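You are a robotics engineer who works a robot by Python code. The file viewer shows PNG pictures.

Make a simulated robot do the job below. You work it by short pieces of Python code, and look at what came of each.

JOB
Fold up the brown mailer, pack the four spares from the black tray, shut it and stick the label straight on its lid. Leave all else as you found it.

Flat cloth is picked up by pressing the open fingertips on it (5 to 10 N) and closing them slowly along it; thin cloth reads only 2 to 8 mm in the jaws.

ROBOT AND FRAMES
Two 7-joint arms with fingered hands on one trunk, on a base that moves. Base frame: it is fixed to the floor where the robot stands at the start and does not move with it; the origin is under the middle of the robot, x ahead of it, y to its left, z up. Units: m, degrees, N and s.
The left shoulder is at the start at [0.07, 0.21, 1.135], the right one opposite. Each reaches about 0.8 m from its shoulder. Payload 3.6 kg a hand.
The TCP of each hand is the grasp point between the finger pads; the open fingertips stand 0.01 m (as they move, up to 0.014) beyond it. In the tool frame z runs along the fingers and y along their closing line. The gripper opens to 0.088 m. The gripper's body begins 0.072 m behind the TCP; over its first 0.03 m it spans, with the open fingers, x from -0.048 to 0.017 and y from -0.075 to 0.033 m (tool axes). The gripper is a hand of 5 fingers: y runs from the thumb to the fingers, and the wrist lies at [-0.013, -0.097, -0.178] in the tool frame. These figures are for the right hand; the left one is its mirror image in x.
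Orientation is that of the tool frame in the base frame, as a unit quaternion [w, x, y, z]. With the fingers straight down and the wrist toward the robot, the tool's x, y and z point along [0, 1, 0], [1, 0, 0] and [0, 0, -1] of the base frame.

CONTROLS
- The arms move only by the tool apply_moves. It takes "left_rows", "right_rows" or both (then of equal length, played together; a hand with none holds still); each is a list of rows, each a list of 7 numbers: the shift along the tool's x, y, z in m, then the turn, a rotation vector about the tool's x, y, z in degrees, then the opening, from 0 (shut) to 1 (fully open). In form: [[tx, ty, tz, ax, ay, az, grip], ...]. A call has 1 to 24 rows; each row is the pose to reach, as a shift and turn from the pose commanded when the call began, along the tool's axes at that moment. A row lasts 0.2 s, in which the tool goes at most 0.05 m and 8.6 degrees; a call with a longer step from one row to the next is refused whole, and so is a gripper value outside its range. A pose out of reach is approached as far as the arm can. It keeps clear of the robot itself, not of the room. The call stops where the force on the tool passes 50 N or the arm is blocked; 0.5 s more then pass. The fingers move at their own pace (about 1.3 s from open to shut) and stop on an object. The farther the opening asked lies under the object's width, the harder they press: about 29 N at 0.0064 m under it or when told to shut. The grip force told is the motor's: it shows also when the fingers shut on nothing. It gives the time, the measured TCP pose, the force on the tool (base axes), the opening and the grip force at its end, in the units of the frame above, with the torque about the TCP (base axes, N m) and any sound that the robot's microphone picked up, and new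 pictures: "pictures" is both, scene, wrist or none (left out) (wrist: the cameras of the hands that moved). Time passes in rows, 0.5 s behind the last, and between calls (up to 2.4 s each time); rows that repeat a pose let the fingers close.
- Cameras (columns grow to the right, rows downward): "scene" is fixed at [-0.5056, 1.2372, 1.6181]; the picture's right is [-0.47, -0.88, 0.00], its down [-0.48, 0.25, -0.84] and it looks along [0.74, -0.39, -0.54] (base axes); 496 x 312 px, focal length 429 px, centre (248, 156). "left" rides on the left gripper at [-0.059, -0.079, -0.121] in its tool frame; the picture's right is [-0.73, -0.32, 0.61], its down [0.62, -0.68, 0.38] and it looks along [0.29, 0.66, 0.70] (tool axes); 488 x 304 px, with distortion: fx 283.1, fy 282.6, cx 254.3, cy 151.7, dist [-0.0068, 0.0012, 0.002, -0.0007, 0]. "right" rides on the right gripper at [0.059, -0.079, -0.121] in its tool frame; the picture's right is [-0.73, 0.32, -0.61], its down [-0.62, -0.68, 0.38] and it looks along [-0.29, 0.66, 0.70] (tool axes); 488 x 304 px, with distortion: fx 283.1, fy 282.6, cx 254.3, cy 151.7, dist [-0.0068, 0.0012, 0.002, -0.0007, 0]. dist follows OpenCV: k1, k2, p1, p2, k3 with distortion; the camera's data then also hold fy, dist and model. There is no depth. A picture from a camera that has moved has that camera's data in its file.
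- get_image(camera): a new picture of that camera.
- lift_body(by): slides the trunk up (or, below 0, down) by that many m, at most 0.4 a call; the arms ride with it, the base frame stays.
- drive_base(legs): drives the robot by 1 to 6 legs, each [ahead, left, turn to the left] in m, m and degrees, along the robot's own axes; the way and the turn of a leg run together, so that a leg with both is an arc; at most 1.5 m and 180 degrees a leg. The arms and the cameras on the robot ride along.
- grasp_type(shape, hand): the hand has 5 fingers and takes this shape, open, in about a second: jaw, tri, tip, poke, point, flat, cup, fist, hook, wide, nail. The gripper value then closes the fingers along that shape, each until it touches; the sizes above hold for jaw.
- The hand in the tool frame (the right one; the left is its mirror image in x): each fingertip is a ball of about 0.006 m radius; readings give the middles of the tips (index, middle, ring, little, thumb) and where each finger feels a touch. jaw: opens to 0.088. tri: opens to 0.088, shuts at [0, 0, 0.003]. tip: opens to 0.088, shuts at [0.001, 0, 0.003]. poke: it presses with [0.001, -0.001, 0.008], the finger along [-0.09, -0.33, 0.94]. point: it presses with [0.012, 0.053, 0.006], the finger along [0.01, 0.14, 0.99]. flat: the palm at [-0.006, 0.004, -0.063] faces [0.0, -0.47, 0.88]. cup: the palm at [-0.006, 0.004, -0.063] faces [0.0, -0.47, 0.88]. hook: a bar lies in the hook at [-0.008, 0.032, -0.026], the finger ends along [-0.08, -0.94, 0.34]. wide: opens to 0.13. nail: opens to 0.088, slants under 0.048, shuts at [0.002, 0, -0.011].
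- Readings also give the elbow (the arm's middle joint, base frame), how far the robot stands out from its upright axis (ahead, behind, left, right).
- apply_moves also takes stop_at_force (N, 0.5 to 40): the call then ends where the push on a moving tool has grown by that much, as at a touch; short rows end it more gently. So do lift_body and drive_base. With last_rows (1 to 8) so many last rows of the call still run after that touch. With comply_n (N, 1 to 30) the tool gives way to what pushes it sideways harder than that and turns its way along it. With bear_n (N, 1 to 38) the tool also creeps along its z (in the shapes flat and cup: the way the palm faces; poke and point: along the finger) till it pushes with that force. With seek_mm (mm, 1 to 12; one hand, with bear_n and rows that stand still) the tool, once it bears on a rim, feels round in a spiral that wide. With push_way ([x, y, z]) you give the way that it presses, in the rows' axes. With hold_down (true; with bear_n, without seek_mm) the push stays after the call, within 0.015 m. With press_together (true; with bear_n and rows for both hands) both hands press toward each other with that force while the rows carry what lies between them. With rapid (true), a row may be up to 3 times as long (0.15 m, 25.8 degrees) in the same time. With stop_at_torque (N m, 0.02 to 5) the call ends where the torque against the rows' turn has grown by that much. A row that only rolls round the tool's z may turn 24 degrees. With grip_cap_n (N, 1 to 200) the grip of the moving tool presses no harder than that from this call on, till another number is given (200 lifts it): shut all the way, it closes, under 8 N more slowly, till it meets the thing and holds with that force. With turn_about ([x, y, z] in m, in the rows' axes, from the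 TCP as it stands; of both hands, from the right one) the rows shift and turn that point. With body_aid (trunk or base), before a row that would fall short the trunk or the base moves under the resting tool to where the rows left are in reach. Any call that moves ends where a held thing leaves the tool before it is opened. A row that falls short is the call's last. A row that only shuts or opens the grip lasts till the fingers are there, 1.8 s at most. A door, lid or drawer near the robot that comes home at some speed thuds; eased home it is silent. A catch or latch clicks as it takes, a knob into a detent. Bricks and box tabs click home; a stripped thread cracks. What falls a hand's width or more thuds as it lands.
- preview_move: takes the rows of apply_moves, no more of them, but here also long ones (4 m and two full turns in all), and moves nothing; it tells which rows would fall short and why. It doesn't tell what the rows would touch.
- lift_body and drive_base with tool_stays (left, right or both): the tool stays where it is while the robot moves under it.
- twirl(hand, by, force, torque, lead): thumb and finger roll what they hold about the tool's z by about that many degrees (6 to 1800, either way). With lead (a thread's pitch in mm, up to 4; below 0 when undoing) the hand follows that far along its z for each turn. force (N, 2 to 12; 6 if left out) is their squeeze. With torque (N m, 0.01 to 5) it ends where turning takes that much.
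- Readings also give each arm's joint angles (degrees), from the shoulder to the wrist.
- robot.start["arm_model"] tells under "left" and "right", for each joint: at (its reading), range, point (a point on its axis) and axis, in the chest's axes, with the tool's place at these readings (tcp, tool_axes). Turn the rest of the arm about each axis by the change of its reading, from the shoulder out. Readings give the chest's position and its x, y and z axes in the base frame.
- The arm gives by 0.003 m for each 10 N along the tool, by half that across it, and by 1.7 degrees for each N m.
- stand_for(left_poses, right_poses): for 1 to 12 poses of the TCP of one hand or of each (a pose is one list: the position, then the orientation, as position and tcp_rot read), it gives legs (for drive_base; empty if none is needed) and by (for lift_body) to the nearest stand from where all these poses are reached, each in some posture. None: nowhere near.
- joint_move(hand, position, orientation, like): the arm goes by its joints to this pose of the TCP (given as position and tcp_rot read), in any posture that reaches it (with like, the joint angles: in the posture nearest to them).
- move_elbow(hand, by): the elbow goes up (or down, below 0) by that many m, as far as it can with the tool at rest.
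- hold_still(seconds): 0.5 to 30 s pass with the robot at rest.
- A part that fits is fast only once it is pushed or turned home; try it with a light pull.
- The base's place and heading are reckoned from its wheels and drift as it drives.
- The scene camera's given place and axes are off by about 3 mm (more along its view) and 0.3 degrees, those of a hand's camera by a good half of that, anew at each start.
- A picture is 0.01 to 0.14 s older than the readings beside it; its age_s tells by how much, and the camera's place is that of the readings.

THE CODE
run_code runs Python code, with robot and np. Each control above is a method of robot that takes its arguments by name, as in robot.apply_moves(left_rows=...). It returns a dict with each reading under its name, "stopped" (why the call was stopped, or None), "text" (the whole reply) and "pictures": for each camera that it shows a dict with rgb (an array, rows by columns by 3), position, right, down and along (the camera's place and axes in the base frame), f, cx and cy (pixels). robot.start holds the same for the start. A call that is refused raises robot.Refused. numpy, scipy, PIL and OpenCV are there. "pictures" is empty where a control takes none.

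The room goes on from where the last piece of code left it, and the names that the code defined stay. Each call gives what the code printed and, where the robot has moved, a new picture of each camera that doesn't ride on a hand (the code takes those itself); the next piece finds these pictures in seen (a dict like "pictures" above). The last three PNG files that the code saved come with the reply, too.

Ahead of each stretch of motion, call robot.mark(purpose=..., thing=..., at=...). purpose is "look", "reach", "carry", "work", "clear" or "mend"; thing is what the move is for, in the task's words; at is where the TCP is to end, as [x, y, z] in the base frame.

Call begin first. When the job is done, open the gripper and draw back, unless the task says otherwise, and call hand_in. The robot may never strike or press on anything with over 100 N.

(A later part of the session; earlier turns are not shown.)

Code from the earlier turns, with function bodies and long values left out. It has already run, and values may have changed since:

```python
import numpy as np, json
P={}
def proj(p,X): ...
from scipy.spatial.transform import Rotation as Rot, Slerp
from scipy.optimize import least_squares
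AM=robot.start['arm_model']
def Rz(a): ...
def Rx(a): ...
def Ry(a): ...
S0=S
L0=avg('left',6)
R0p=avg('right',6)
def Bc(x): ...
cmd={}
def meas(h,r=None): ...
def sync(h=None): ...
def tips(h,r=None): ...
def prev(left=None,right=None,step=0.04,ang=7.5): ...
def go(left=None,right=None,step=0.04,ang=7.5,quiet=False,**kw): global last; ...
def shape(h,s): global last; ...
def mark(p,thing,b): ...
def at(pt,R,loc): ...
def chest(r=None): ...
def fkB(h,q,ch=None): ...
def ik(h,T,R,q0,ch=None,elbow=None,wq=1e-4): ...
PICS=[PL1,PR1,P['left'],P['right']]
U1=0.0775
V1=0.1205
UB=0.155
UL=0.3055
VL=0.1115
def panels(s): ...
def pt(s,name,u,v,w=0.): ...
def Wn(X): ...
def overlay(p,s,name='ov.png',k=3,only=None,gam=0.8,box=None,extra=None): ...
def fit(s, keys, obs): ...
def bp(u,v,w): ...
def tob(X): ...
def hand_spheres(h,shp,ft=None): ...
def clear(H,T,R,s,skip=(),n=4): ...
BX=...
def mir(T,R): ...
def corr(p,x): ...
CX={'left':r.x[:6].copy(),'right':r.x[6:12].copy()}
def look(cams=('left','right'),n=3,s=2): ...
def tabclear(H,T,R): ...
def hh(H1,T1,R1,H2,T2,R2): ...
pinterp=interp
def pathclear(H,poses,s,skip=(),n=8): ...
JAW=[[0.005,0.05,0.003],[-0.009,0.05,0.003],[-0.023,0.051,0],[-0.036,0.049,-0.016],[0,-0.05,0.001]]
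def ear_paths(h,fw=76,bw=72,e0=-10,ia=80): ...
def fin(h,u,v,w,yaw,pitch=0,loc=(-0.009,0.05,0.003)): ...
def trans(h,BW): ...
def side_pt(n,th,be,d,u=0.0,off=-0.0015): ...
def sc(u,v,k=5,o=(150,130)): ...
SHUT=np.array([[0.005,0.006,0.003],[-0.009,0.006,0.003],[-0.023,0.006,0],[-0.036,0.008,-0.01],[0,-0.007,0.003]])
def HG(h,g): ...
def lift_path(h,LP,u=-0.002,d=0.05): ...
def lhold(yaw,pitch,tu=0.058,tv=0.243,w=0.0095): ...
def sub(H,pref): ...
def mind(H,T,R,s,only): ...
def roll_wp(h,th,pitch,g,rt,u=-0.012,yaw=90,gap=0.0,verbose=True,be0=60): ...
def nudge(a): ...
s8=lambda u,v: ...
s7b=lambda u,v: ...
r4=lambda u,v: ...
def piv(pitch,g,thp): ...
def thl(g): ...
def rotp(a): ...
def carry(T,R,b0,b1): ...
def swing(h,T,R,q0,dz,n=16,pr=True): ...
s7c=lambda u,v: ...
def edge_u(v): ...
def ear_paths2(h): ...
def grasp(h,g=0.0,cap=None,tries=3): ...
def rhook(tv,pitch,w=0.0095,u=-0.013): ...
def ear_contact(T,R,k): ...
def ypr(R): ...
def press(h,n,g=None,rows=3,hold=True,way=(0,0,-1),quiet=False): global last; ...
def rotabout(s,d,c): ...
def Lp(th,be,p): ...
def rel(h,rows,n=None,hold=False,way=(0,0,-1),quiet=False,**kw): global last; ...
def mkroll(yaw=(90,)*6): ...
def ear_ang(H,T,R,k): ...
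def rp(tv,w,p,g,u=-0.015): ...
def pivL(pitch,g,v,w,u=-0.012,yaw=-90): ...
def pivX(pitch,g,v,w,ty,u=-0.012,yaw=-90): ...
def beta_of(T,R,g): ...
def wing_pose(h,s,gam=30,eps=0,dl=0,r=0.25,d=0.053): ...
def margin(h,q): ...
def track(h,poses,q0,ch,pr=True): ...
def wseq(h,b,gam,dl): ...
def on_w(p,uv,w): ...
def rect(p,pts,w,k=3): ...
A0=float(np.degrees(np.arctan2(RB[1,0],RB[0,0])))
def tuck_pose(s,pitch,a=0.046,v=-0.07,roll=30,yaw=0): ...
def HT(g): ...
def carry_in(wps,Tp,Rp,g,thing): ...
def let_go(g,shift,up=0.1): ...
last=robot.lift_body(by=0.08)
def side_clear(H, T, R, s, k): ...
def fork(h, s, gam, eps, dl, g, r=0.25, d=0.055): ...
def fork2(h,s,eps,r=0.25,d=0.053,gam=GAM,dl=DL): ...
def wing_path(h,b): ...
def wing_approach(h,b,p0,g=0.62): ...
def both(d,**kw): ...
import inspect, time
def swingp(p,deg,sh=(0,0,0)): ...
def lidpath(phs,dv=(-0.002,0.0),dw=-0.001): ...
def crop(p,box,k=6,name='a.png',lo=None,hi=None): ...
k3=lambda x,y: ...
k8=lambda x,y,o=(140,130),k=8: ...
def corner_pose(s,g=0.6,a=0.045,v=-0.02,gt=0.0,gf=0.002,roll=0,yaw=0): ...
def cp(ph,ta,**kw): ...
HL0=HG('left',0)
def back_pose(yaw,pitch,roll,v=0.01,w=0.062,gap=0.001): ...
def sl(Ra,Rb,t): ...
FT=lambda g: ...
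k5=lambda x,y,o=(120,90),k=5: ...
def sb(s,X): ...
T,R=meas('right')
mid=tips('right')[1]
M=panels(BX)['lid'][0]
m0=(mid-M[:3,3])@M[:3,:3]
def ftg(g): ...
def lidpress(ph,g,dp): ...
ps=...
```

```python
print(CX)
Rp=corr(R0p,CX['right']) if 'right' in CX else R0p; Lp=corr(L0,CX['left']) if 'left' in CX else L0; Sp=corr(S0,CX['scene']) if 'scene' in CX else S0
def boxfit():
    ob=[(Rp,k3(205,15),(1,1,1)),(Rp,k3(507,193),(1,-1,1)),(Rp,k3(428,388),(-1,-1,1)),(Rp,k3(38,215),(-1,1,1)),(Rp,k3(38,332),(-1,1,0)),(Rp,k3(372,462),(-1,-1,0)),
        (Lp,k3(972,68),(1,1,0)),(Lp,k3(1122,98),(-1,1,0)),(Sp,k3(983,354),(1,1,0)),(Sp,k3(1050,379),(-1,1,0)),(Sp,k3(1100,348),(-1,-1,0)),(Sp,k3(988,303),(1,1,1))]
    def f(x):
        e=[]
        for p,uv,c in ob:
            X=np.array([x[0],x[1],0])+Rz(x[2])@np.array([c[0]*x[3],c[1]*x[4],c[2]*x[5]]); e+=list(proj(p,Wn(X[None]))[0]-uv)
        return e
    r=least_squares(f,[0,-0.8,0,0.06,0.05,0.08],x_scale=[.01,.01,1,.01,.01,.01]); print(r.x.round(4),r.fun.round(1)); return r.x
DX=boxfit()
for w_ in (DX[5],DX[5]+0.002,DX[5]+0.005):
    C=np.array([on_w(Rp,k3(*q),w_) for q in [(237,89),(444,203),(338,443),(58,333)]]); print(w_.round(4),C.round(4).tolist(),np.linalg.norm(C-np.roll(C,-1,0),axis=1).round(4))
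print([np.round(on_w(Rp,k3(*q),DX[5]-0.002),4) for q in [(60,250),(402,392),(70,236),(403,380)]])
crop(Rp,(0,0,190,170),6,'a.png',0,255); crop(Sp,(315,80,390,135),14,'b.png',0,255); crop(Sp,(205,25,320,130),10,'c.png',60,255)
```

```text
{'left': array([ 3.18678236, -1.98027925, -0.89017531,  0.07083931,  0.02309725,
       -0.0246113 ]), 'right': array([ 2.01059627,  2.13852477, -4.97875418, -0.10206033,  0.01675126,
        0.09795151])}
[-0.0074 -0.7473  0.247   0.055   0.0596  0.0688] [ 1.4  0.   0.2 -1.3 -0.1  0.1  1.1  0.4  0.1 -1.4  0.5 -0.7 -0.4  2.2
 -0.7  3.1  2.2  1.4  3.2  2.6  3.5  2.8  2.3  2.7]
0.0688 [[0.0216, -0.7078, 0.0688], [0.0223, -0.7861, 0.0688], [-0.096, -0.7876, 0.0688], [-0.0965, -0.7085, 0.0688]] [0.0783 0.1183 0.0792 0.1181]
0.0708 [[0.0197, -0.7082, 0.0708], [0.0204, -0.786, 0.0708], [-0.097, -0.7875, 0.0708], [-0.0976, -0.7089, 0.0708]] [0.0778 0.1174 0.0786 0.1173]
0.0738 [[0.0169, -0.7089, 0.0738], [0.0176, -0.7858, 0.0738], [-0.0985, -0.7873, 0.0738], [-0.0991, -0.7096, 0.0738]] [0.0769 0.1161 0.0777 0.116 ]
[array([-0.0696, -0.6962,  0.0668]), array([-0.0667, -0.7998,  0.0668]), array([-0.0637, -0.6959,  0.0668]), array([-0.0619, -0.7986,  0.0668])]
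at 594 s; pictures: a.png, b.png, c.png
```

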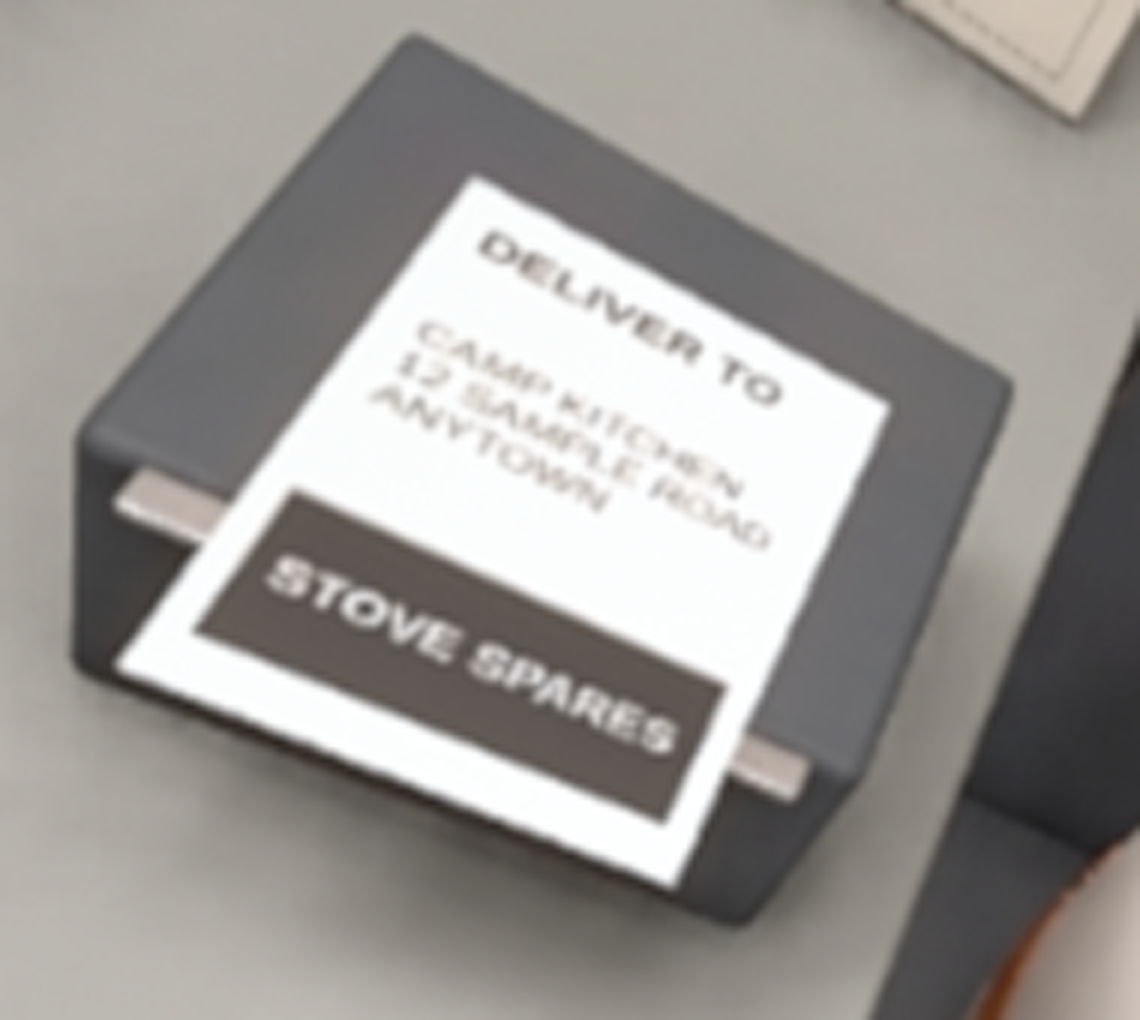

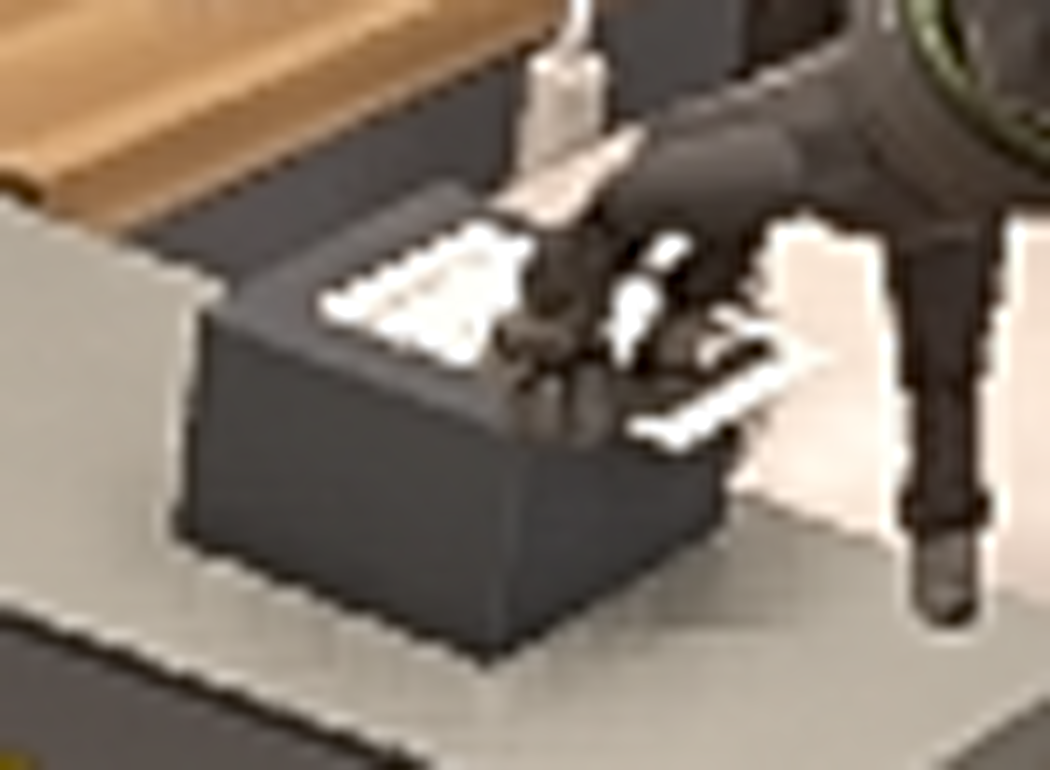

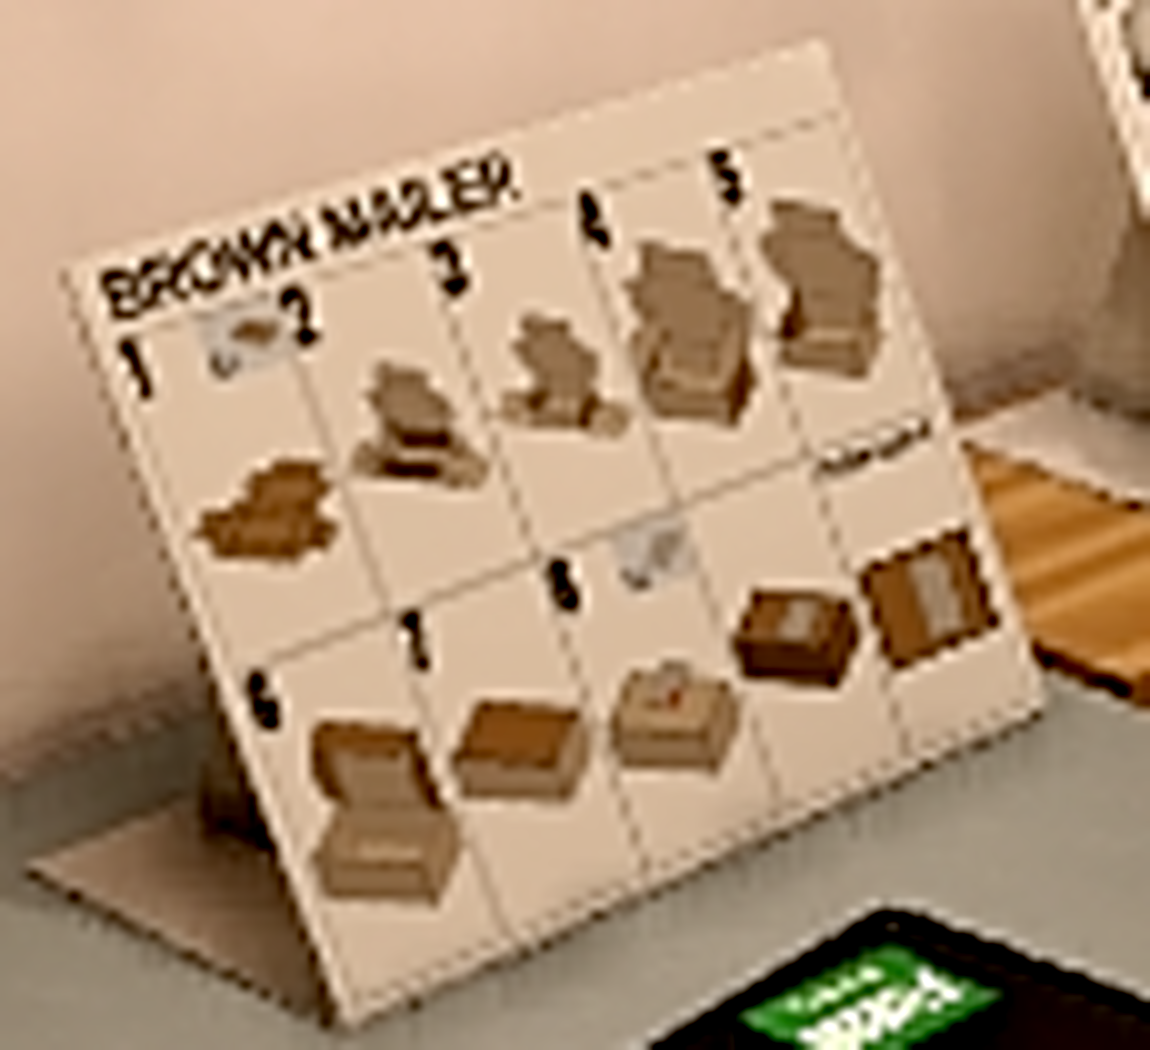

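```python
seenk=set()
for p in PICS:
    r=p.get('r')
    if not r: continue
    for h in ('right','left'):
        if r.get(h+'_shape') in ('tri','tip','nail','poke','point') or (r.get(h+'_shape')=='jaw' and r[h+'_grip_width']<0.001):
            key=(h,r[h+'_shape'],round(r[h+'_grip_width'],3))
            if key not in seenk:
                seenk.add(key); print(r['t'],key,r[h+'_finger_force'],r[h+'_fingertips'],r.get(h+'_touch'))
print(Bc(P['scene']['position']), last['robot x, y, heading'], Bc([0,0,0]))
```

```text
115.1 ('left', 'jaw', 0.0) 29.0 [[-0.0044, 0.0017, 0.0047], [0.01, -0.0007, 0.0023], [0.0227, -0.0032, -0.0021], [0.036, -0.0007, -0.0105], [-0.001, -0.0081, 0.0014]] [[-0.0054, -0.0006, 0.0027], [0.0083, -0.0034, 0.0013], [0.0214, -0.008, -0.0017], None, [0.0, -0.0046, 0.0018]]
220.1 ('right', 'jaw', 0.0) 11.9 [[0.0021, 0.0007, 0.003], [-0.0083, 0.0027, 0.0022], [-0.0228, 0.0016, 0.0006], [-0.0367, 0.0005, -0.0103], [-0.0007, -0.0101, 0.003]] [[0.0024, -0.0017, 0.0028], None, [-0.024, -0.0025, 0.0015], [-0.0373, -0.004, -0.0091], [-0.0007, -0.0065, 0.0022]]
461.8 ('right', 'tri', 0.011) 29.2 [[0.0047, 0.0111, 0.0014], [-0.0102, 0.0089, 0.0005], [-0.0211, -0.0065, -0.0533], [-0.032, -0.006, -0.0568], [0.0021, 0.0028, -0.0018]] [[0.0068, 0.0095, 0.0015], [-0.009, 0.0061, 0.0007], None, None, [0.0008, 0.0062, -0.0001]]
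466.4 ('right', 'tri', 0.001) 28.9 [[0.0071, 0.0061, 0.003], [-0.0082, 0.0037, 0.0031], [-0.0214, -0.0065, -0.0489], [-0.0294, -0.0066, -0.0543], [0.001, -0.0042, 0.0016]] [[0.0072, 0.0031, 0.0012], [-0.0071, 0.0005, 0.0021], None, None, [0.0001, -0.0009, 0.0031]]
469.8 ('right', 'tri', 0.0) 29.3 [[0.0067, 0.007, 0.0035], [-0.0085, 0.003, 0.003], [-0.0214, -0.0044, -0.0552], [-0.0309, -0.0051, -0.0593], [0.001, -0.0042, 0.0016]] [[0.0082, 0.0054, 0.0027], [-0.0074, 0.0002, 0.0021], None, None, [0.0016, -0.0014, 0.0013]]
477.8 ('right', 'tri', 0.076) 0.2 [[0.0073, 0.0433, 0.0039], [-0.0072, 0.0425, 0.0027], [-0.0206, -0.0053, -0.0469], [-0.0298, -0.007, -0.0516], [-0.0004, -0.0442, 0.0029]] None
492.6 ('right', 'tri', 0.042) 12.0 [[0.0079, 0.0256, 0.0033], [-0.0073, 0.0259, 0.0031], [-0.0213, -0.005, -0.0536], [-0.0296, -0.0063, -0.0585], [0.0004, -0.0323, 0.0027]] [[0.0082, 0.0223, 0.0031], [-0.0073, 0.0222, 0.0033], None, None, [-0.0002, -0.0277, 0.0015]]
500.1 ('right', 'tri', 0.073) 0.0 [[0.0088, 0.0421, 0.0042], [-0.0067, 0.0417, 0.0028], [-0.0205, -0.0062, -0.0473], [-0.0303, -0.0072, -0.0525], [-0.0001, -0.0429, 0.0014]] None
504.0 ('right', 'tri', 0.049) 12.1 [[0.0065, 0.0323, 0.0031], [-0.0067, 0.032, 0.0031], [-0.0214, -0.0058, -0.0517], [-0.0298, -0.0073, -0.0576], [-0.0002, -0.031, 0.0014]] [[0.0071, 0.028, 0.0032], [-0.0063, 0.0274, 0.0028], None, None, [0.0001, -0.0274, 0.0019]]
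518.8 ('right', 'tri', 0.087) 0.1 [[0.0079, 0.0474, 0.0026], [-0.0073, 0.0486, 0.0037], [-0.0211, -0.0058, -0.0469], [-0.0315, -0.0075, -0.0516], [0.0004, -0.0498, 0.0013]] None
523.0 ('right', 'tri', 0.068) 11.9 [[0.0077, 0.0377, 0.0039], [-0.0073, 0.0379, 0.0024], [-0.0218, -0.0054, -0.0512], [-0.0297, -0.0067, -0.0562], [0.0, -0.0395, 0.003]] [[0.0075, 0.0346, 0.0043], [-0.0072, 0.0351, 0.0031], None, None, [0.001, -0.0351, 0.0013]]
546.9 ('right', 'tri', 0.045) 12.0 [[0.0064, 0.0292, 0.0036], [-0.0074, 0.0275, 0.0029], [-0.0204, -0.0039, -0.0548], [-0.0314, -0.0053, -0.0588], [0.0006, -0.0303, 0.0026]] [[0.0071, 0.0258, 0.003], [-0.0053, 0.0238, 0.0028], None, None, [0.0, -0.0261, 0.0027]]
549.0 ('right', 'tri', 0.062) 0.1 [[0.0068, 0.0365, 0.0038], [-0.0077, 0.0357, 0.0028], [-0.0202, -0.0051, -0.0476], [-0.0309, -0.0063, -0.0518], [-0.0004, -0.0368, 0.002]] None
[-0.81469063  0.60736924  0.7981    ] [0.0095, 0.7619, 14.6] [-0.6801347  -0.72236378 -0.82      ]
at 594 s; pictures: none, as the robot has not moved
```

```python
RS=np.array([[0,-1,0],[0,0,-1],[1,0,0]],float).T
def sup(yaw,tilt=0,roll=0,lyaw=0): return Rz(lyaw)@Ry(tilt)@Rx(roll)@Rz(yaw)@RS
def pro(yaw,tilt=0,roll=0,lyaw=0): return sup(yaw,tilt,roll,lyaw)@Rz(180)
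def sols(h,T,R,ch):
    rg=np.array(AM[h]['range']); out=[]
    for q0 in ([0,30,-50,100,0,-20,160],[0,30,-50,100,0,-20,-160],[0,30,-50,100,100,20,80],[0,30,-50,100,-100,20,-80],[0,30,-50,100,100,-30,80],[0,30,-50,100,-100,-30,-80],[20,10,0,90,0,30,-140],[20,10,0,90,0,30,0]):
        q,e,el=ik(h,np.array(T),R,q0,ch,wq=3e-4)
        if e<0.003: out.append((min((q-rg[:,0]).min(),(rg[:,1]-q).min(),85-q[1]),q))
    return sorted(out,key=lambda x:-x[0])
def bs(h,T,R,ch):
    o=sols(h,T,R,ch); return 'none' if not o else '%d %s'%(o[0][0],o[0][1].round().astype(int).tolist())
c0,Rc=chest()
TP=np.array([-0.092,-0.747,0.071]); TQ=bp(-0.045,0,0.108)
for du,dv,dz in ((0,0,0),(0,0,-0.1),(-0.1,-0.15,0),(-0.1,-0.15,-0.1),(-0.15,-0.2,-0.15),(-0.1,-0.3,-0.1)):
    ch=(c0+[du,dv,dz],Rc)
    for yw in (-20,0):
        print((du,dv,dz),yw,'pick',bs('right',TP,sup(yw),ch),'place',bs('right',TQ,sup(yw,14,0,5),ch))
```

```text
(0, 0, 0) -20 pick none place 8 [-15, -11, -43, 97, 126, 72, 56]
(0, 0, 0) 0 pick none place 17 [-15, 2, -44, 107, -33, -64, -139]
(0, 0, -0.1) -20 pick 39 [-7, 43, 41, 53, 80, -42, 122] place 1 [-24, -22, -41, 113, -61, -76, -143]
(0, 0, -0.1) 0 pick none place 5 [-27, -15, -37, 124, -38, -70, -166]
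(-0.1, -0.15, 0) -20 pick 35 [0, 49, -19, 59, 14, -4, -133] place none
(-0.1, -0.15, 0) 0 pick 39 [5, 44, -4, 41, -57, 31, -89] place 2 [12, -20, -51, 65, -34, -64, -125]
(-0.1, -0.15, -0.1) -20 pick 25 [-16, 60, -3, 83, 24, -19, -136] place none
(-0.1, -0.15, -0.1) 0 pick 39 [-9, 41, 24, 71, 80, -41, 129] place 1 [12, -22, -50, 83, -32, -79, -136]
(-0.15, -0.2, -0.15) -20 pick 28 [-7, 53, 0, 93, 25, -37, -144] place none
(-0.15, -0.2, -0.15) 0 pick 27 [-10, 57, 3, 84, -107, 28, -18] place 1 [66, -19, -94, 66, -152, 80, 86]
(-0.1, -0.3, -0.1) -20 pick 34 [-18, 37, 2, 107, 3, -42, -138] place none
(-0.1, -0.3, -0.1) 0 pick 25 [-22, 60, -7, 101, 19, -19, -140] place none
at 594 s; pictures: none, as the robot has not moved
```

```python
def sols(h,T,R,ch,starts=None):
    rg=np.array(AM[h]['range']); out=[]
    for q0 in starts or ([0,30,-50,100,0,-20,-140],[0,30,-50,100,100,30,80],[0,30,0,80,-100,20,-40],[0,40,20,80,80,-30,120]):
        q,e,el=ik(h,np.array(T),R,q0,ch,wq=3e-4)
        if e<0.003: out.append((min((q-rg[:,0]).min(),(rg[:,1]-q).min(),85-q[1]),q))
    return sorted(out,key=lambda x:-x[0])
t0=time.time(); res=[]
for du in (0,-0.08):
  for dv in (-0.15,-0.25,-0.33):
    for dz in (0.03,-0.05):
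      for yw in (0,15,30):
        ch=(c0+[du,dv,dz],Rc)
        a=sols('right',TP,sup(yw),ch); b=sols('right',TQ,sup(yw,14,0,5),ch) if a else []
        if a and b: res.append((min(a[0][0],b[0][0]),du,dv,dz,yw,a[0][1].round().astype(int).tolist(),b[0][1].round().astype(int).tolist()))
  print(time.time()-t0)
for x in sorted(res,key=lambda x:-x[0])[:14]: print(round(x[0]),x[1:])
```

```text
7.3809919357299805
19.606457471847534
15 (0, -0.15, -0.05, 30, [7, 66, -50, 34, -3, 62, -124], [6, 3, -63, 104, -8, -66, -147])
12 (-0.08, -0.15, -0.05, 15, [2, 44, 19, 45, -80, 55, -89], [13, -9, -57, 88, -16, -69, -140])
11 (0, -0.15, 0.03, 15, [13, 49, -49, 13, 0, 58, -126], [-1, -7, -59, 83, -30, -57, -133])
9 (0, -0.15, -0.05, 15, [-16, 41, 31, 58, -77, 57, -89], [-1, -7, -60, 99, -26, -72, -139])
8 (0, -0.15, 0.03, 0, [-9, 32, 29, 47, -77, 43, -94], [0, -15, -60, 73, -42, -66, -116])
8 (0, -0.25, -0.05, 30, [-23, 38, 27, 74, -77, 59, -89], [8, -15, -65, 83, -15, -62, -144])
6 (0, -0.25, 0.03, 30, [-1, 59, -46, 49, 1, 45, -134], [7, -17, -63, 66, -20, -47, -140])
6 (-0.08, -0.25, -0.05, 30, [-6, 59, -16, 63, 138, -41, 81], [21, -17, -61, 71, -5, -57, -147])
6 (-0.08, -0.15, -0.05, 0, [-9, 41, 18, 63, -86, 35, -65], [11, -17, -56, 79, -31, -75, -127])
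5 (-0.08, -0.15, 0.03, 0, [10, 35, 22, 30, -79, 41, -98], [13, -18, -57, 61, -33, -62, -117])
3 (0, -0.15, -0.05, 0, [-24, 36, 31, 73, -84, 39, -69], [-9, -20, -54, 90, 133, 72, 47])
2 (-0.08, -0.25, 0.03, 30, [19, 50, -57, 29, -8, 50, -125], [20, -21, -60, 51, -9, -40, -144])
1 (0, -0.25, 0.03, 15, [-18, 29, 24, 64, -79, 45, -93], [14, -22, -75, 56, 154, 58, 68])
1 (0, -0.25, -0.05, 15, [-30, 34, 27, 85, -84, 42, -74], [8, -22, -68, 75, -28, -70, -127])
at 594 s; pictures: none, as the robot has not moved
```

```python
def allb(h,T,R,ch):
    o=sols(h,T,R,ch); s=[]; 
    for m,q in o:
        t='%d %s'%(m,q.round().astype(int).tolist())
        if all(abs(q[6]-x[6])>40 for x in s): s.append(q); print('     ',t)
for du,dv,dz in ((0,0,0),(0,0.08,0),(-0.05,0.08,0)):
    for yw in (0,12,25):
        print('place',(du,dv,dz),yw); allb('right',TQ,sup(yw,14,0,5),(c0+[du,dv,dz],Rc))
for du,dv,dz in ((0,-0.3,0),(-0.06,-0.3,0),(-0.06,-0.4,0)):
    for yw in (0,12,25):
        print('pick',(du,dv,dz),yw); allb('right',TP,sup(yw),(c0+[du,dv,dz],Rc))
```

```text
place (0, 0, 0) 0
      13 [-10, 7, -50, 107, -31, -68, -132]
      10 [-6, 10, -54, 107, 150, 70, 52]
place (0, 0, 0) 12
      19 [-7, 16, -52, 111, -18, -62, -139]
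      1 [0, 20, -59, 111, 163, 64, 50]
      1 [-32, -22, -18, 111, -15, -47, 165]
place (0, 0, 0) 25
      27 [0, 26, -56, 113, -3, -54, -145]
      5 [-29, -18, -13, 113, 4, -54, 147]
place (0, 0.08, 0) 0
      16 [-13, 20, -44, 116, -23, -65, -133]
      4 [-5, 26, -54, 116, 159, 68, 57]
      1 [-34, -22, -11, 116, -18, -46, 170]
place (0, 0.08, 0) 12
      24 [-9, 30, -47, 118, -10, -57, -138]
      1 [-32, -22, -4, 118, 2, -52, 147]
place (0, 0.08, 0) 25
      26 [-2, 40, -53, 118, 4, -46, -143]
      18 [-28, -4, -8, 118, 17, -58, 149]
      1 [-27, 0, -11, 118, -163, 56, -26]
place (-0.05, 0.08, 0) 0
      15 [-4, 19, -44, 110, -16, -65, -134]
      1 [-6, 17, -41, 110, 163, 64, 42]
      1 [-23, -22, -8, 110, -18, -50, 171]
place (-0.05, 0.08, 0) 12
      24 [0, 29, -48, 112, -3, -57, -139]
      2 [-22, -21, -3, 112, 0, -55, 151]
place (-0.05, 0.08, 0) 25
      26 [7, 38, -54, 111, 12, -46, -146]
      18 [-18, -2, -9, 111, 18, -60, 153]
      1 [-16, 6, -15, 111, -162, 57, -16]
pick (0, -0.3, 0) 0
      36 [-30, 21, 21, 91, 72, -25, 127]
      33 [-33, 31, 11, 91, -106, 15, -44]
      31 [-34, 45, -3, 91, 1, -2, -137]
pick (0, -0.3, 0) 12
      38 [-28, 25, 22, 85, 90, -36, 106]
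      36 [-29, 29, 18, 85, -86, 32, -74]
      29 [-31, 56, -13, 85, 6, 10, -139]
      2 [-1, 73, -64, 85, 80, 27, 169]
pick (0, -0.3, 0) 25
      33 [-24, 31, 21, 77, -80, 47, -89]
      30 [-23, 28, 24, 77, 96, -50, 92]
      19 [-20, 65, -31, 77, 9, 24, -140]
pick (-0.06, -0.3, 0) 0
      45 [-21, 29, 9, 85, -116, 20, -37]
      39 [-19, 21, 19, 85, 63, -28, 133]
      36 [-20, 48, -13, 85, 3, -5, -134]
pick (-0.06, -0.3, 0) 12
      47 [-18, 28, 15, 79, 85, -34, 112]
      46 [-19, 33, 10, 79, -89, 29, -68]
      26 [-14, 58, -27, 79, 8, 8, -135]
      1 [25, 70, -88, 79, 86, 25, 171]
pick (-0.06, -0.3, 0) 25
      35 [-13, 34, 13, 70, -82, 46, -85]
      32 [-12, 31, 18, 70, 93, -49, 95]
      21 [-1, 63, -45, 70, 4, 23, -130]
pick (-0.06, -0.4, 0) 0
      38 [-22, 36, -13, 96, -9, -18, -134]
      23 [-19, 1, 21, 96, 42, -33, 136]
      23 [-21, 7, 15, 96, -141, 28, -34]
pick (-0.06, -0.4, 0) 12
      43 [-23, 27, 3, 93, -120, 22, -40]
      41 [-22, 18, 11, 93, 61, -30, 130]
      35 [-18, 48, -22, 93, -1, -8, -137]
pick (-0.06, -0.4, 0) 25
      46 [-20, 28, 6, 87, 82, -35, 112]
      45 [-20, 34, 0, 87, -92, 28, -67]
      26 [-8, 58, -38, 87, 4, 6, -137]
      8 [16, 66, -74, 87, 77, 16, 163]
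at 594 s; pictures: none, as the robot has not moved
```

```python
sync('left'); Tl,Rl=cmd['left']; Tr,Rr=cmd['right']
dl=[(Tl+Rz(5)@np.array([0.007,0.003,0.012]),Rl,0),(bp(0.10,0.035,0.115),Rl,0)]
dr=[(Tr+[0,0,0.012],Rr,0.9,0.006),(Tr+[-0.01,-0.02,0.07],Rr,0.9,0.025)]
mark('clear','shut box: lift both hands off',dr[-1][0])
go(left=dl,right=dr,step=0.02)
look(('left','right','scene'))
overlay(P['right'],None,'a.png',3,gam=0.7); overlay(P['left'],None,'b.png',3,gam=0.7); overlay(P['scene'],None,'c.png',8,box=(140,130,290,250),gam=0.7)
```

```text
t 595.2 stopped: None
  left T [0.0557 0.0439 0.1152] ypr [-83.7  10.   -3.9] F [ 0.2 -0.4 -0.3] w 0.0001 ff 22.6 q [81, 22, -134, 69, 4, 28, 72] elb [-0.1   0.3   0.49]
  right T [-0.1134 -0.03    0.1425] ypr [29.4 18.3 24.7] F [-0.4 -0.2  0.9] w 0.0796 ff 0.0 q [-1, 42, -50, 122, 7, -29, 50] elb [-0.38 -0.39  0.31]
  | left joints allow a turn about the tool's z of: [50.0, -200.0]
  | right joints allow a turn about the tool's z of: [70.0, -300.0]
at 595 s; pictures: scene, a.png, b.png, c.png
```

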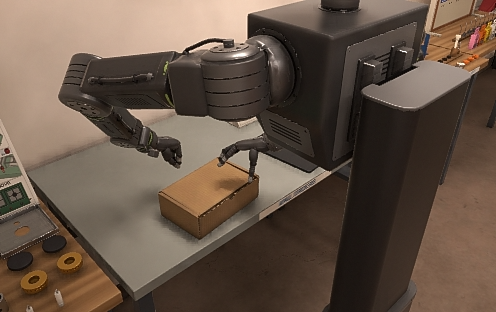

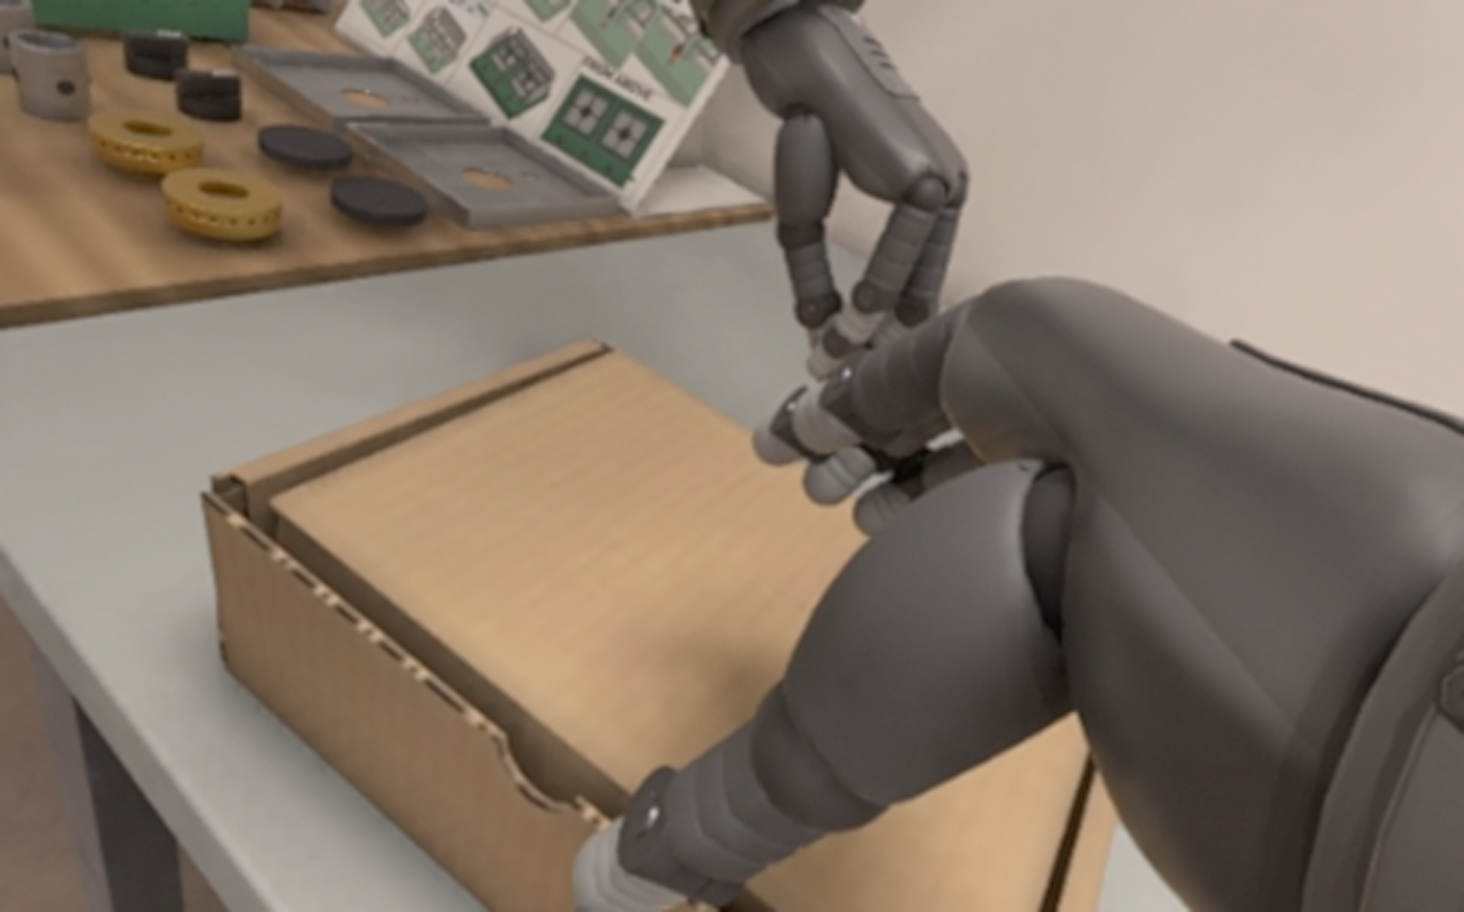

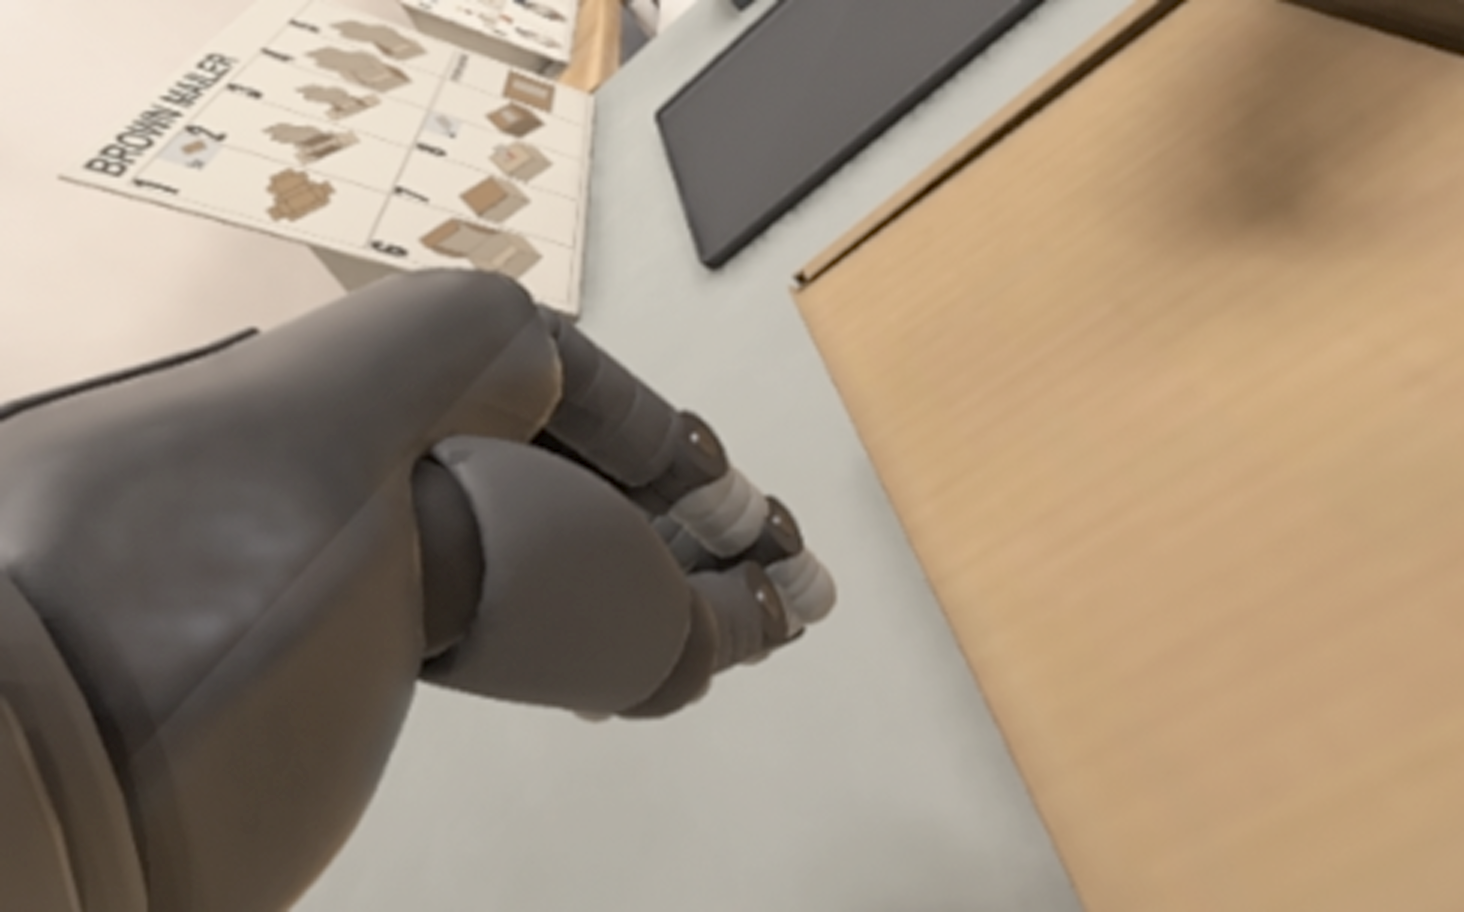

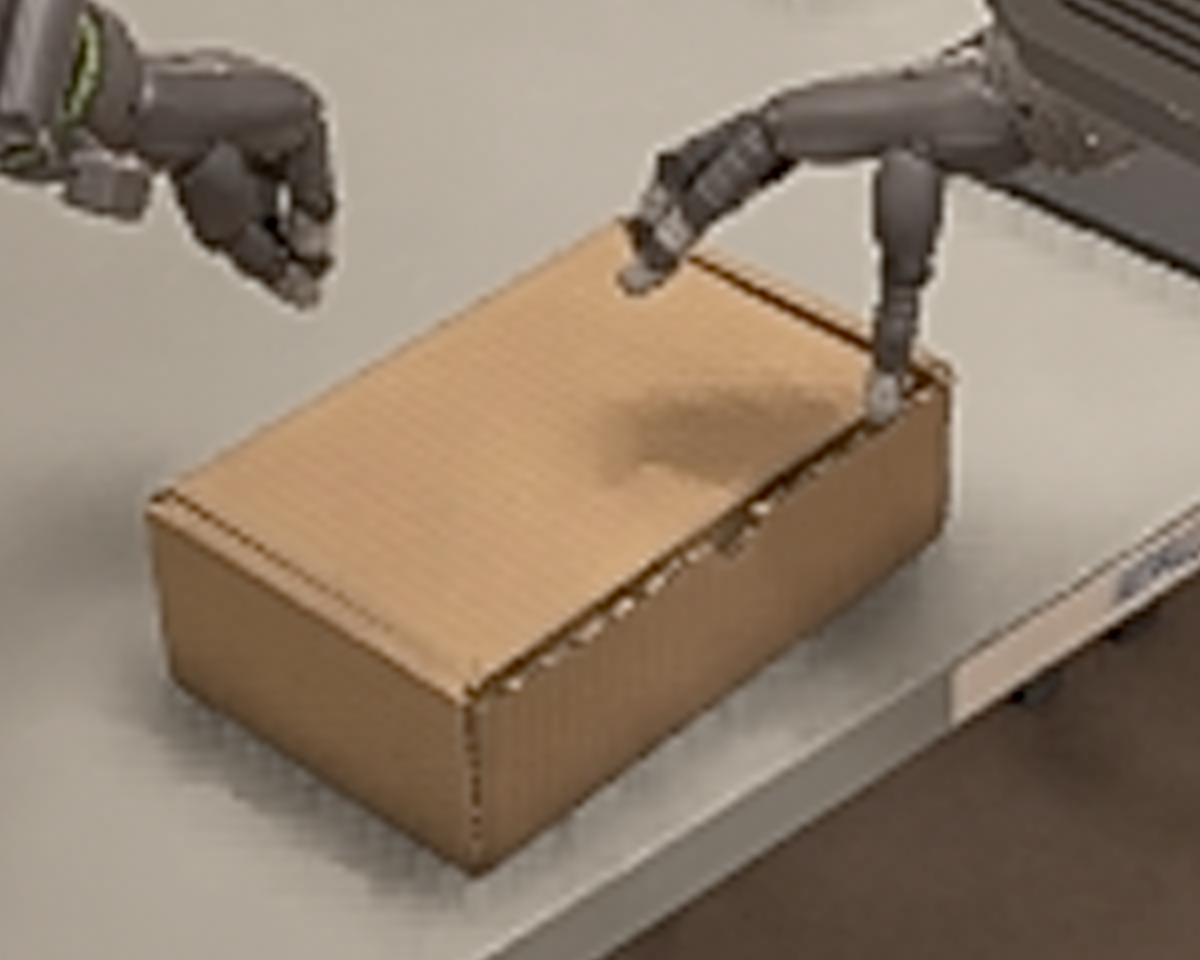

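```python
R5,L5,S5=P['right'],P['left'],P['scene']
obs=[(R5,k3(213,478),'oL',(-0.078,0.2005,-0.002)),(R5,k3(595,339),'oL',(0.078,0.2005,-0.002)),(R5,k3(223,660),'oL',(-0.078,V1-0.001,-0.002)),(R5,k3(272,503),'lid',(UL,VL,-0.003)),(R5,k3(612,349),'lid',(UB,VL,-0.003)),
(R5,k3(620,795),'lid',(UL,VL,-0.003),(UL,0,-0.003)),(R5,k3(750,440),'lid',(UB-0.002,VL,-0.003),(UB-0.002,0,-0.003)),(R5,k3(1082,760),'lid',(UB,-VL,-0.003),(UL,-VL,-0.003)),(R5,k3(1043,900),'lid',(UB,-VL,-0.003),(UL,-VL,-0.003)),(R5,k3(510,905),'base',(-U1-0.002,0.1,-0.002),(-U1-0.002,0,-0.002)),
(L5,k3(800,291),'lid',(UB,-VL,-0.003)),(L5,k3(1185,3),'lid',(UB,-VL,-0.003),(UL,-VL,-0.003)),(L5,k3(1085,905),'lid',(UB-0.002,VL,-0.003),(UB-0.002,0,-0.003)),
(S5,k8(147,512),'oL',(0.078,0.1995,-0.002)),(S5,k8(170,676),'oL',(0.078,V1-0.001,-0.002)),(S5,k8(478,877),'oL',(-0.078,V1-0.001,-0.002)),(S5,k8(946,535),'oR',(-0.078,-V1+0.001,-0.002))]
s8=fit(dict(BX,lid=92,tuck=85),['u','v','w','yaw','lid','back'],obs)
BX.update({k:s8[k] for k in ('u','v','w','yaw','lid','back')},tuck=85)
print([pt(BX,'lid',a,b,-0.003).round(4).tolist() for a,b in ((UB,VL),(UB,-VL),(UL,-VL),(UL,VL))])
c0,Rc=chest(); CH=(c0,Rc); DRV=np.array([-0.033,-0.35,0]); HY=18
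Rpk=sup(HY); Tpre=np.array([-0.092,-0.747,0.071])-Rpk[:,2]*0.085+[0,0,0.05]
qa=np.array(last['right_joint angles']); qb,e,el=ik('right',Tpre-DRV,Rpk,[-20,55,-25,90,0,0,-138],CH,wq=3e-4); print(qb.round(),e,el)
path=[]
for t in np.linspace(0,1,25)[1:]:
    T,R,PP=fkB('right',qa+(qb-qa)*t,CH); path.append((T,R))
T0_,R0_,_=fkB('right',qa,CH); print('fk offset',(T0_-cmd['right'][0]).round(4))
H9=HG('right',0.9)
for T,R in path[::2]: print(T.round(3),clear(H9,T,R,BX,n=1),tabclear(H9,T,R))
```

```text
{'u': -0.0414, 'v': -0.0, 'w': -0.0043, 'yaw': 5.4583, 'lid': 92.3209, 'back': 90.1794} res [ 3.  -2.6  0.2 -1.5  2.1  2.1 -2.2 -0.5  0.9 -0.8  2.   3.8  0.8 -0.5
 -4.4  0.6  1.9 -2.5 -1.8  1.3 -0.   1.5  1.9  1.6  1.8  1.4  0.7]
[[0.0248, 0.1183, 0.0792], [0.046, -0.1037, 0.0792], [-0.1037, -0.118, 0.0726], [-0.1249, 0.104, 0.0726]]
[ -54.   59.    5.  100.    3.   11. -137.] 2.6948110748548665e-05 [-0.50918843 -0.46936118  0.43495383]
fk offset [-0.0023  0.0012  0.0009]
[-0.111 -0.048  0.133] [(0.043, 'front', 'th_1.0', [-0.197, -0.056, -0.029])] (0.1096, 'th_1.0')
[-0.107 -0.085  0.114] [(0.0244, 'front', 'th_1.0', [-0.176, -0.099, -0.026])] (0.089, 'th_1.0')
[-0.104 -0.123  0.098] [(0.0275, 'efR', 'th_1.0', [-0.161, -0.095, -0.027])] (0.0738, 'th_1.0')
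[-0.103 -0.163  0.086] [(0.0065, 'sR', 'f0_1.0', [-0.051, -0.201, -0.015])] (0.065, 'th_1.0')
[-0.103 -0.203  0.078] [(0.0251, 'oR', 'f0_1.0', [-0.06, -0.199, -0.034])] (0.0628, 'th_1.0')
[-0.104 -0.242  0.074] [(0.054, 'oR', 'f1_0.6', [-0.079, -0.218, -0.061])] (0.0594, 'f0_1.0')
[-0.107 -0.279  0.074] [(0.0508, 'table', 'f0_1.0')] (0.0508, 'f0_1.0')
[-0.111 -0.313  0.078] [(0.0459, 'table', 'f0_1.0')] (0.0459, 'f0_1.0')
[-0.116 -0.344  0.085] [(0.0449, 'table', 'f0_1.0')] (0.0449, 'f0_1.0')
[-0.121 -0.372  0.094] [(0.0478, 'table', 'f0_1.0')] (0.0478, 'f0_1.0')
[-0.128 -0.395  0.105] [(0.0542, 'table', 'f0_1.0')] (0.0542, 'f0_1.0')
[-0.136 -0.415  0.116] [(0.0589, 'table', 'f1_0.6')] (0.0589, 'f1_0.6')
at 595 s; pictures: none, as the robot has not moved
```

```python
DRV=np.array([-0.07,-0.37,0]); Te=Tpre-DRV+[0,0,0.005]
qb,e,el=ik('right',Te,Rpk,[-20,55,-25,90,0,0,-138],CH,wq=3e-4); print(qb.round(),e,el)
Ts,Rs_=cmd['right']
Rm=fkB('right',(qa+qb)/2,CH)[1]
print([np.degrees(Rot.from_matrix(a.T@b).magnitude()).round() for a,b in ((Rs_,Rm),(Rm,Rpk),(Rs_,Rpk))], (Rot.from_matrix(Rs_.T@Rpk).as_rotvec(degrees=True)).round(),(Rot.from_matrix(Rs_.T@Rm).as_rotvec(degrees=True)).round())
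Rm2=sl(Rs_,Rpk,0.5); print(np.degrees(Rot.from_matrix(Rm2.T@Rm).magnitude()))
Tm=(Ts+Te)/2+[0,0,0.012]
wp=[(Tm,Rm,0.65),(Te,Rpk,0.4)]
pathclear(H9,[(Ts,Rs_)]+wp,BX)
o=track('right',pinterp([(Ts,Rs_)]+[p[:2] for p in wp],5),qa,CH)
prev(right=wp,ang=8.2)
```

```text
[ -46.   61.   -2.  102.    3.    5. -136.] 2.307266614689786e-05 [-0.48547013 -0.4744275   0.4252178 ]
[np.float64(93.0), np.float64(102.0), np.float64(167.0)] [-34.  99. 130.] [ 10. -65. -65.]
175.4151492462025
  seg 0 (0.0509, 'front', 'th_1.0', [-0.207, -0.095, -0.027]) tab (0.1199, 'th_1.0')
  seg 1 (0.0658, 'sR', 'f0_1.0', [-0.073, -0.151, -0.056]) tab (0.0677, 'f1_0.6')
     [0, 42, -51, 121, 7, -29, 50] 0.0 [-0.38 -0.4   0.31] T [-0.112 -0.032  0.143]
     [3, 49, -54, 125, 4, -32, 41] 0.0 [-0.37 -0.43  0.33] T [-0.111 -0.07   0.143]
     [6, 55, -58, 127, -1, -33, 31] 0.0 [-0.36 -0.45  0.36] T [-0.11  -0.107  0.144]
     [6, 61, -60, 129, -8, -33, 22] 0.0 [-0.36 -0.47  0.38] T [-0.109 -0.144  0.145]
     [5, 66, -62, 130, -18, -33, 14] 0.0 [-0.37 -0.48  0.4 ] T [-0.108 -0.181  0.146]
     [3, 70, -62, 129, -31, -32, 9] 0.0 [-0.38 -0.49  0.42] T [-0.107 -0.218  0.146]
     [3, 75, -65, 126, -38, -29, -2] 0.0 [-0.38 -0.5   0.45] T [-0.106 -0.255  0.142]
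     [3, 78, -66, 122, -47, -27, -11] 0.0 [-0.38 -0.5   0.46] T [-0.105 -0.292  0.138]
     [2, 81, -67, 117, -60, -26, -17] 0.0 [-0.39 -0.51  0.48] T [-0.105 -0.329  0.134]
     [1, 83, -68, 110, -74, -26, -21] 0.0 [-0.39 -0.51  0.48] T [-0.104 -0.366  0.13 ]
     [1, 83, -69, 102, -90, -27, -23] 0.0 [-0.39 -0.51  0.49] T [-0.103 -0.403  0.126]
25 rows; every row is in reach
right fingertips at the last pose, as now bent (base frame): [[0.467, 0.468, 0.901], [0.458, 0.48, 0.9], [0.448, 0.489, 0.901], [0.429, 0.492, 0.901], [0.464, 0.472, 0.992]]
at 595 s; pictures: scene
```

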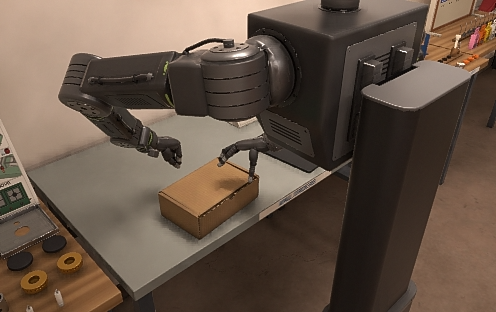

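```python
mark('reach','label on the dispenser',Te)
shape('right','tri')
r=go(right=[(Tm,Rm,0.7),(Te,Rpk,0.4)],ang=8.5)
c0,Rc=chest(); hd=np.radians(last['robot x, y, heading'][2]-A0)
leg=(Rz(-np.degrees(hd))@DRV)[:2]; print('leg',leg,last['robot x, y, heading'])
look(('right','scene'))
overlay(P['right'],None,'a.png',2,gam=0.8)
```

```text
right tri [[0.0072, 0.046, 0.0031], [-0.0074, 0.049, 0.0031], [-0.0205, -0.0059, -0.0449], [-0.0317, -0.0085, -0.0466], [0.0005, -0.0502, 0.0004]]
t 602.0 stopped: None
  left T [0.056  0.0439 0.1152] ypr [-83.7   9.9  -3.9] F [-0.8 -0.4  0.5] w 0.0001 ff 21.7 q [81, 22, -134, 69, 4, 28, 72] elb [-0.1   0.3   0.49]
  right T [-0.1039 -0.4032  0.125 ] ypr [-162.3  -90.1   -0.3] F [-0.1  0.4  0.6] w 0.0364 ff 0.1 q [-1, 83, -67, 102, -90, -28, -23] elb [-0.39 -0.51  0.48]
  | right joints allow a turn about the tool's z of: [0.0, -140.0]
leg [-0.05801881 -0.37206695] [0.0095, 0.7619, 14.6]
at 602 s; pictures: scene, right.png, scene.png, a.png
```

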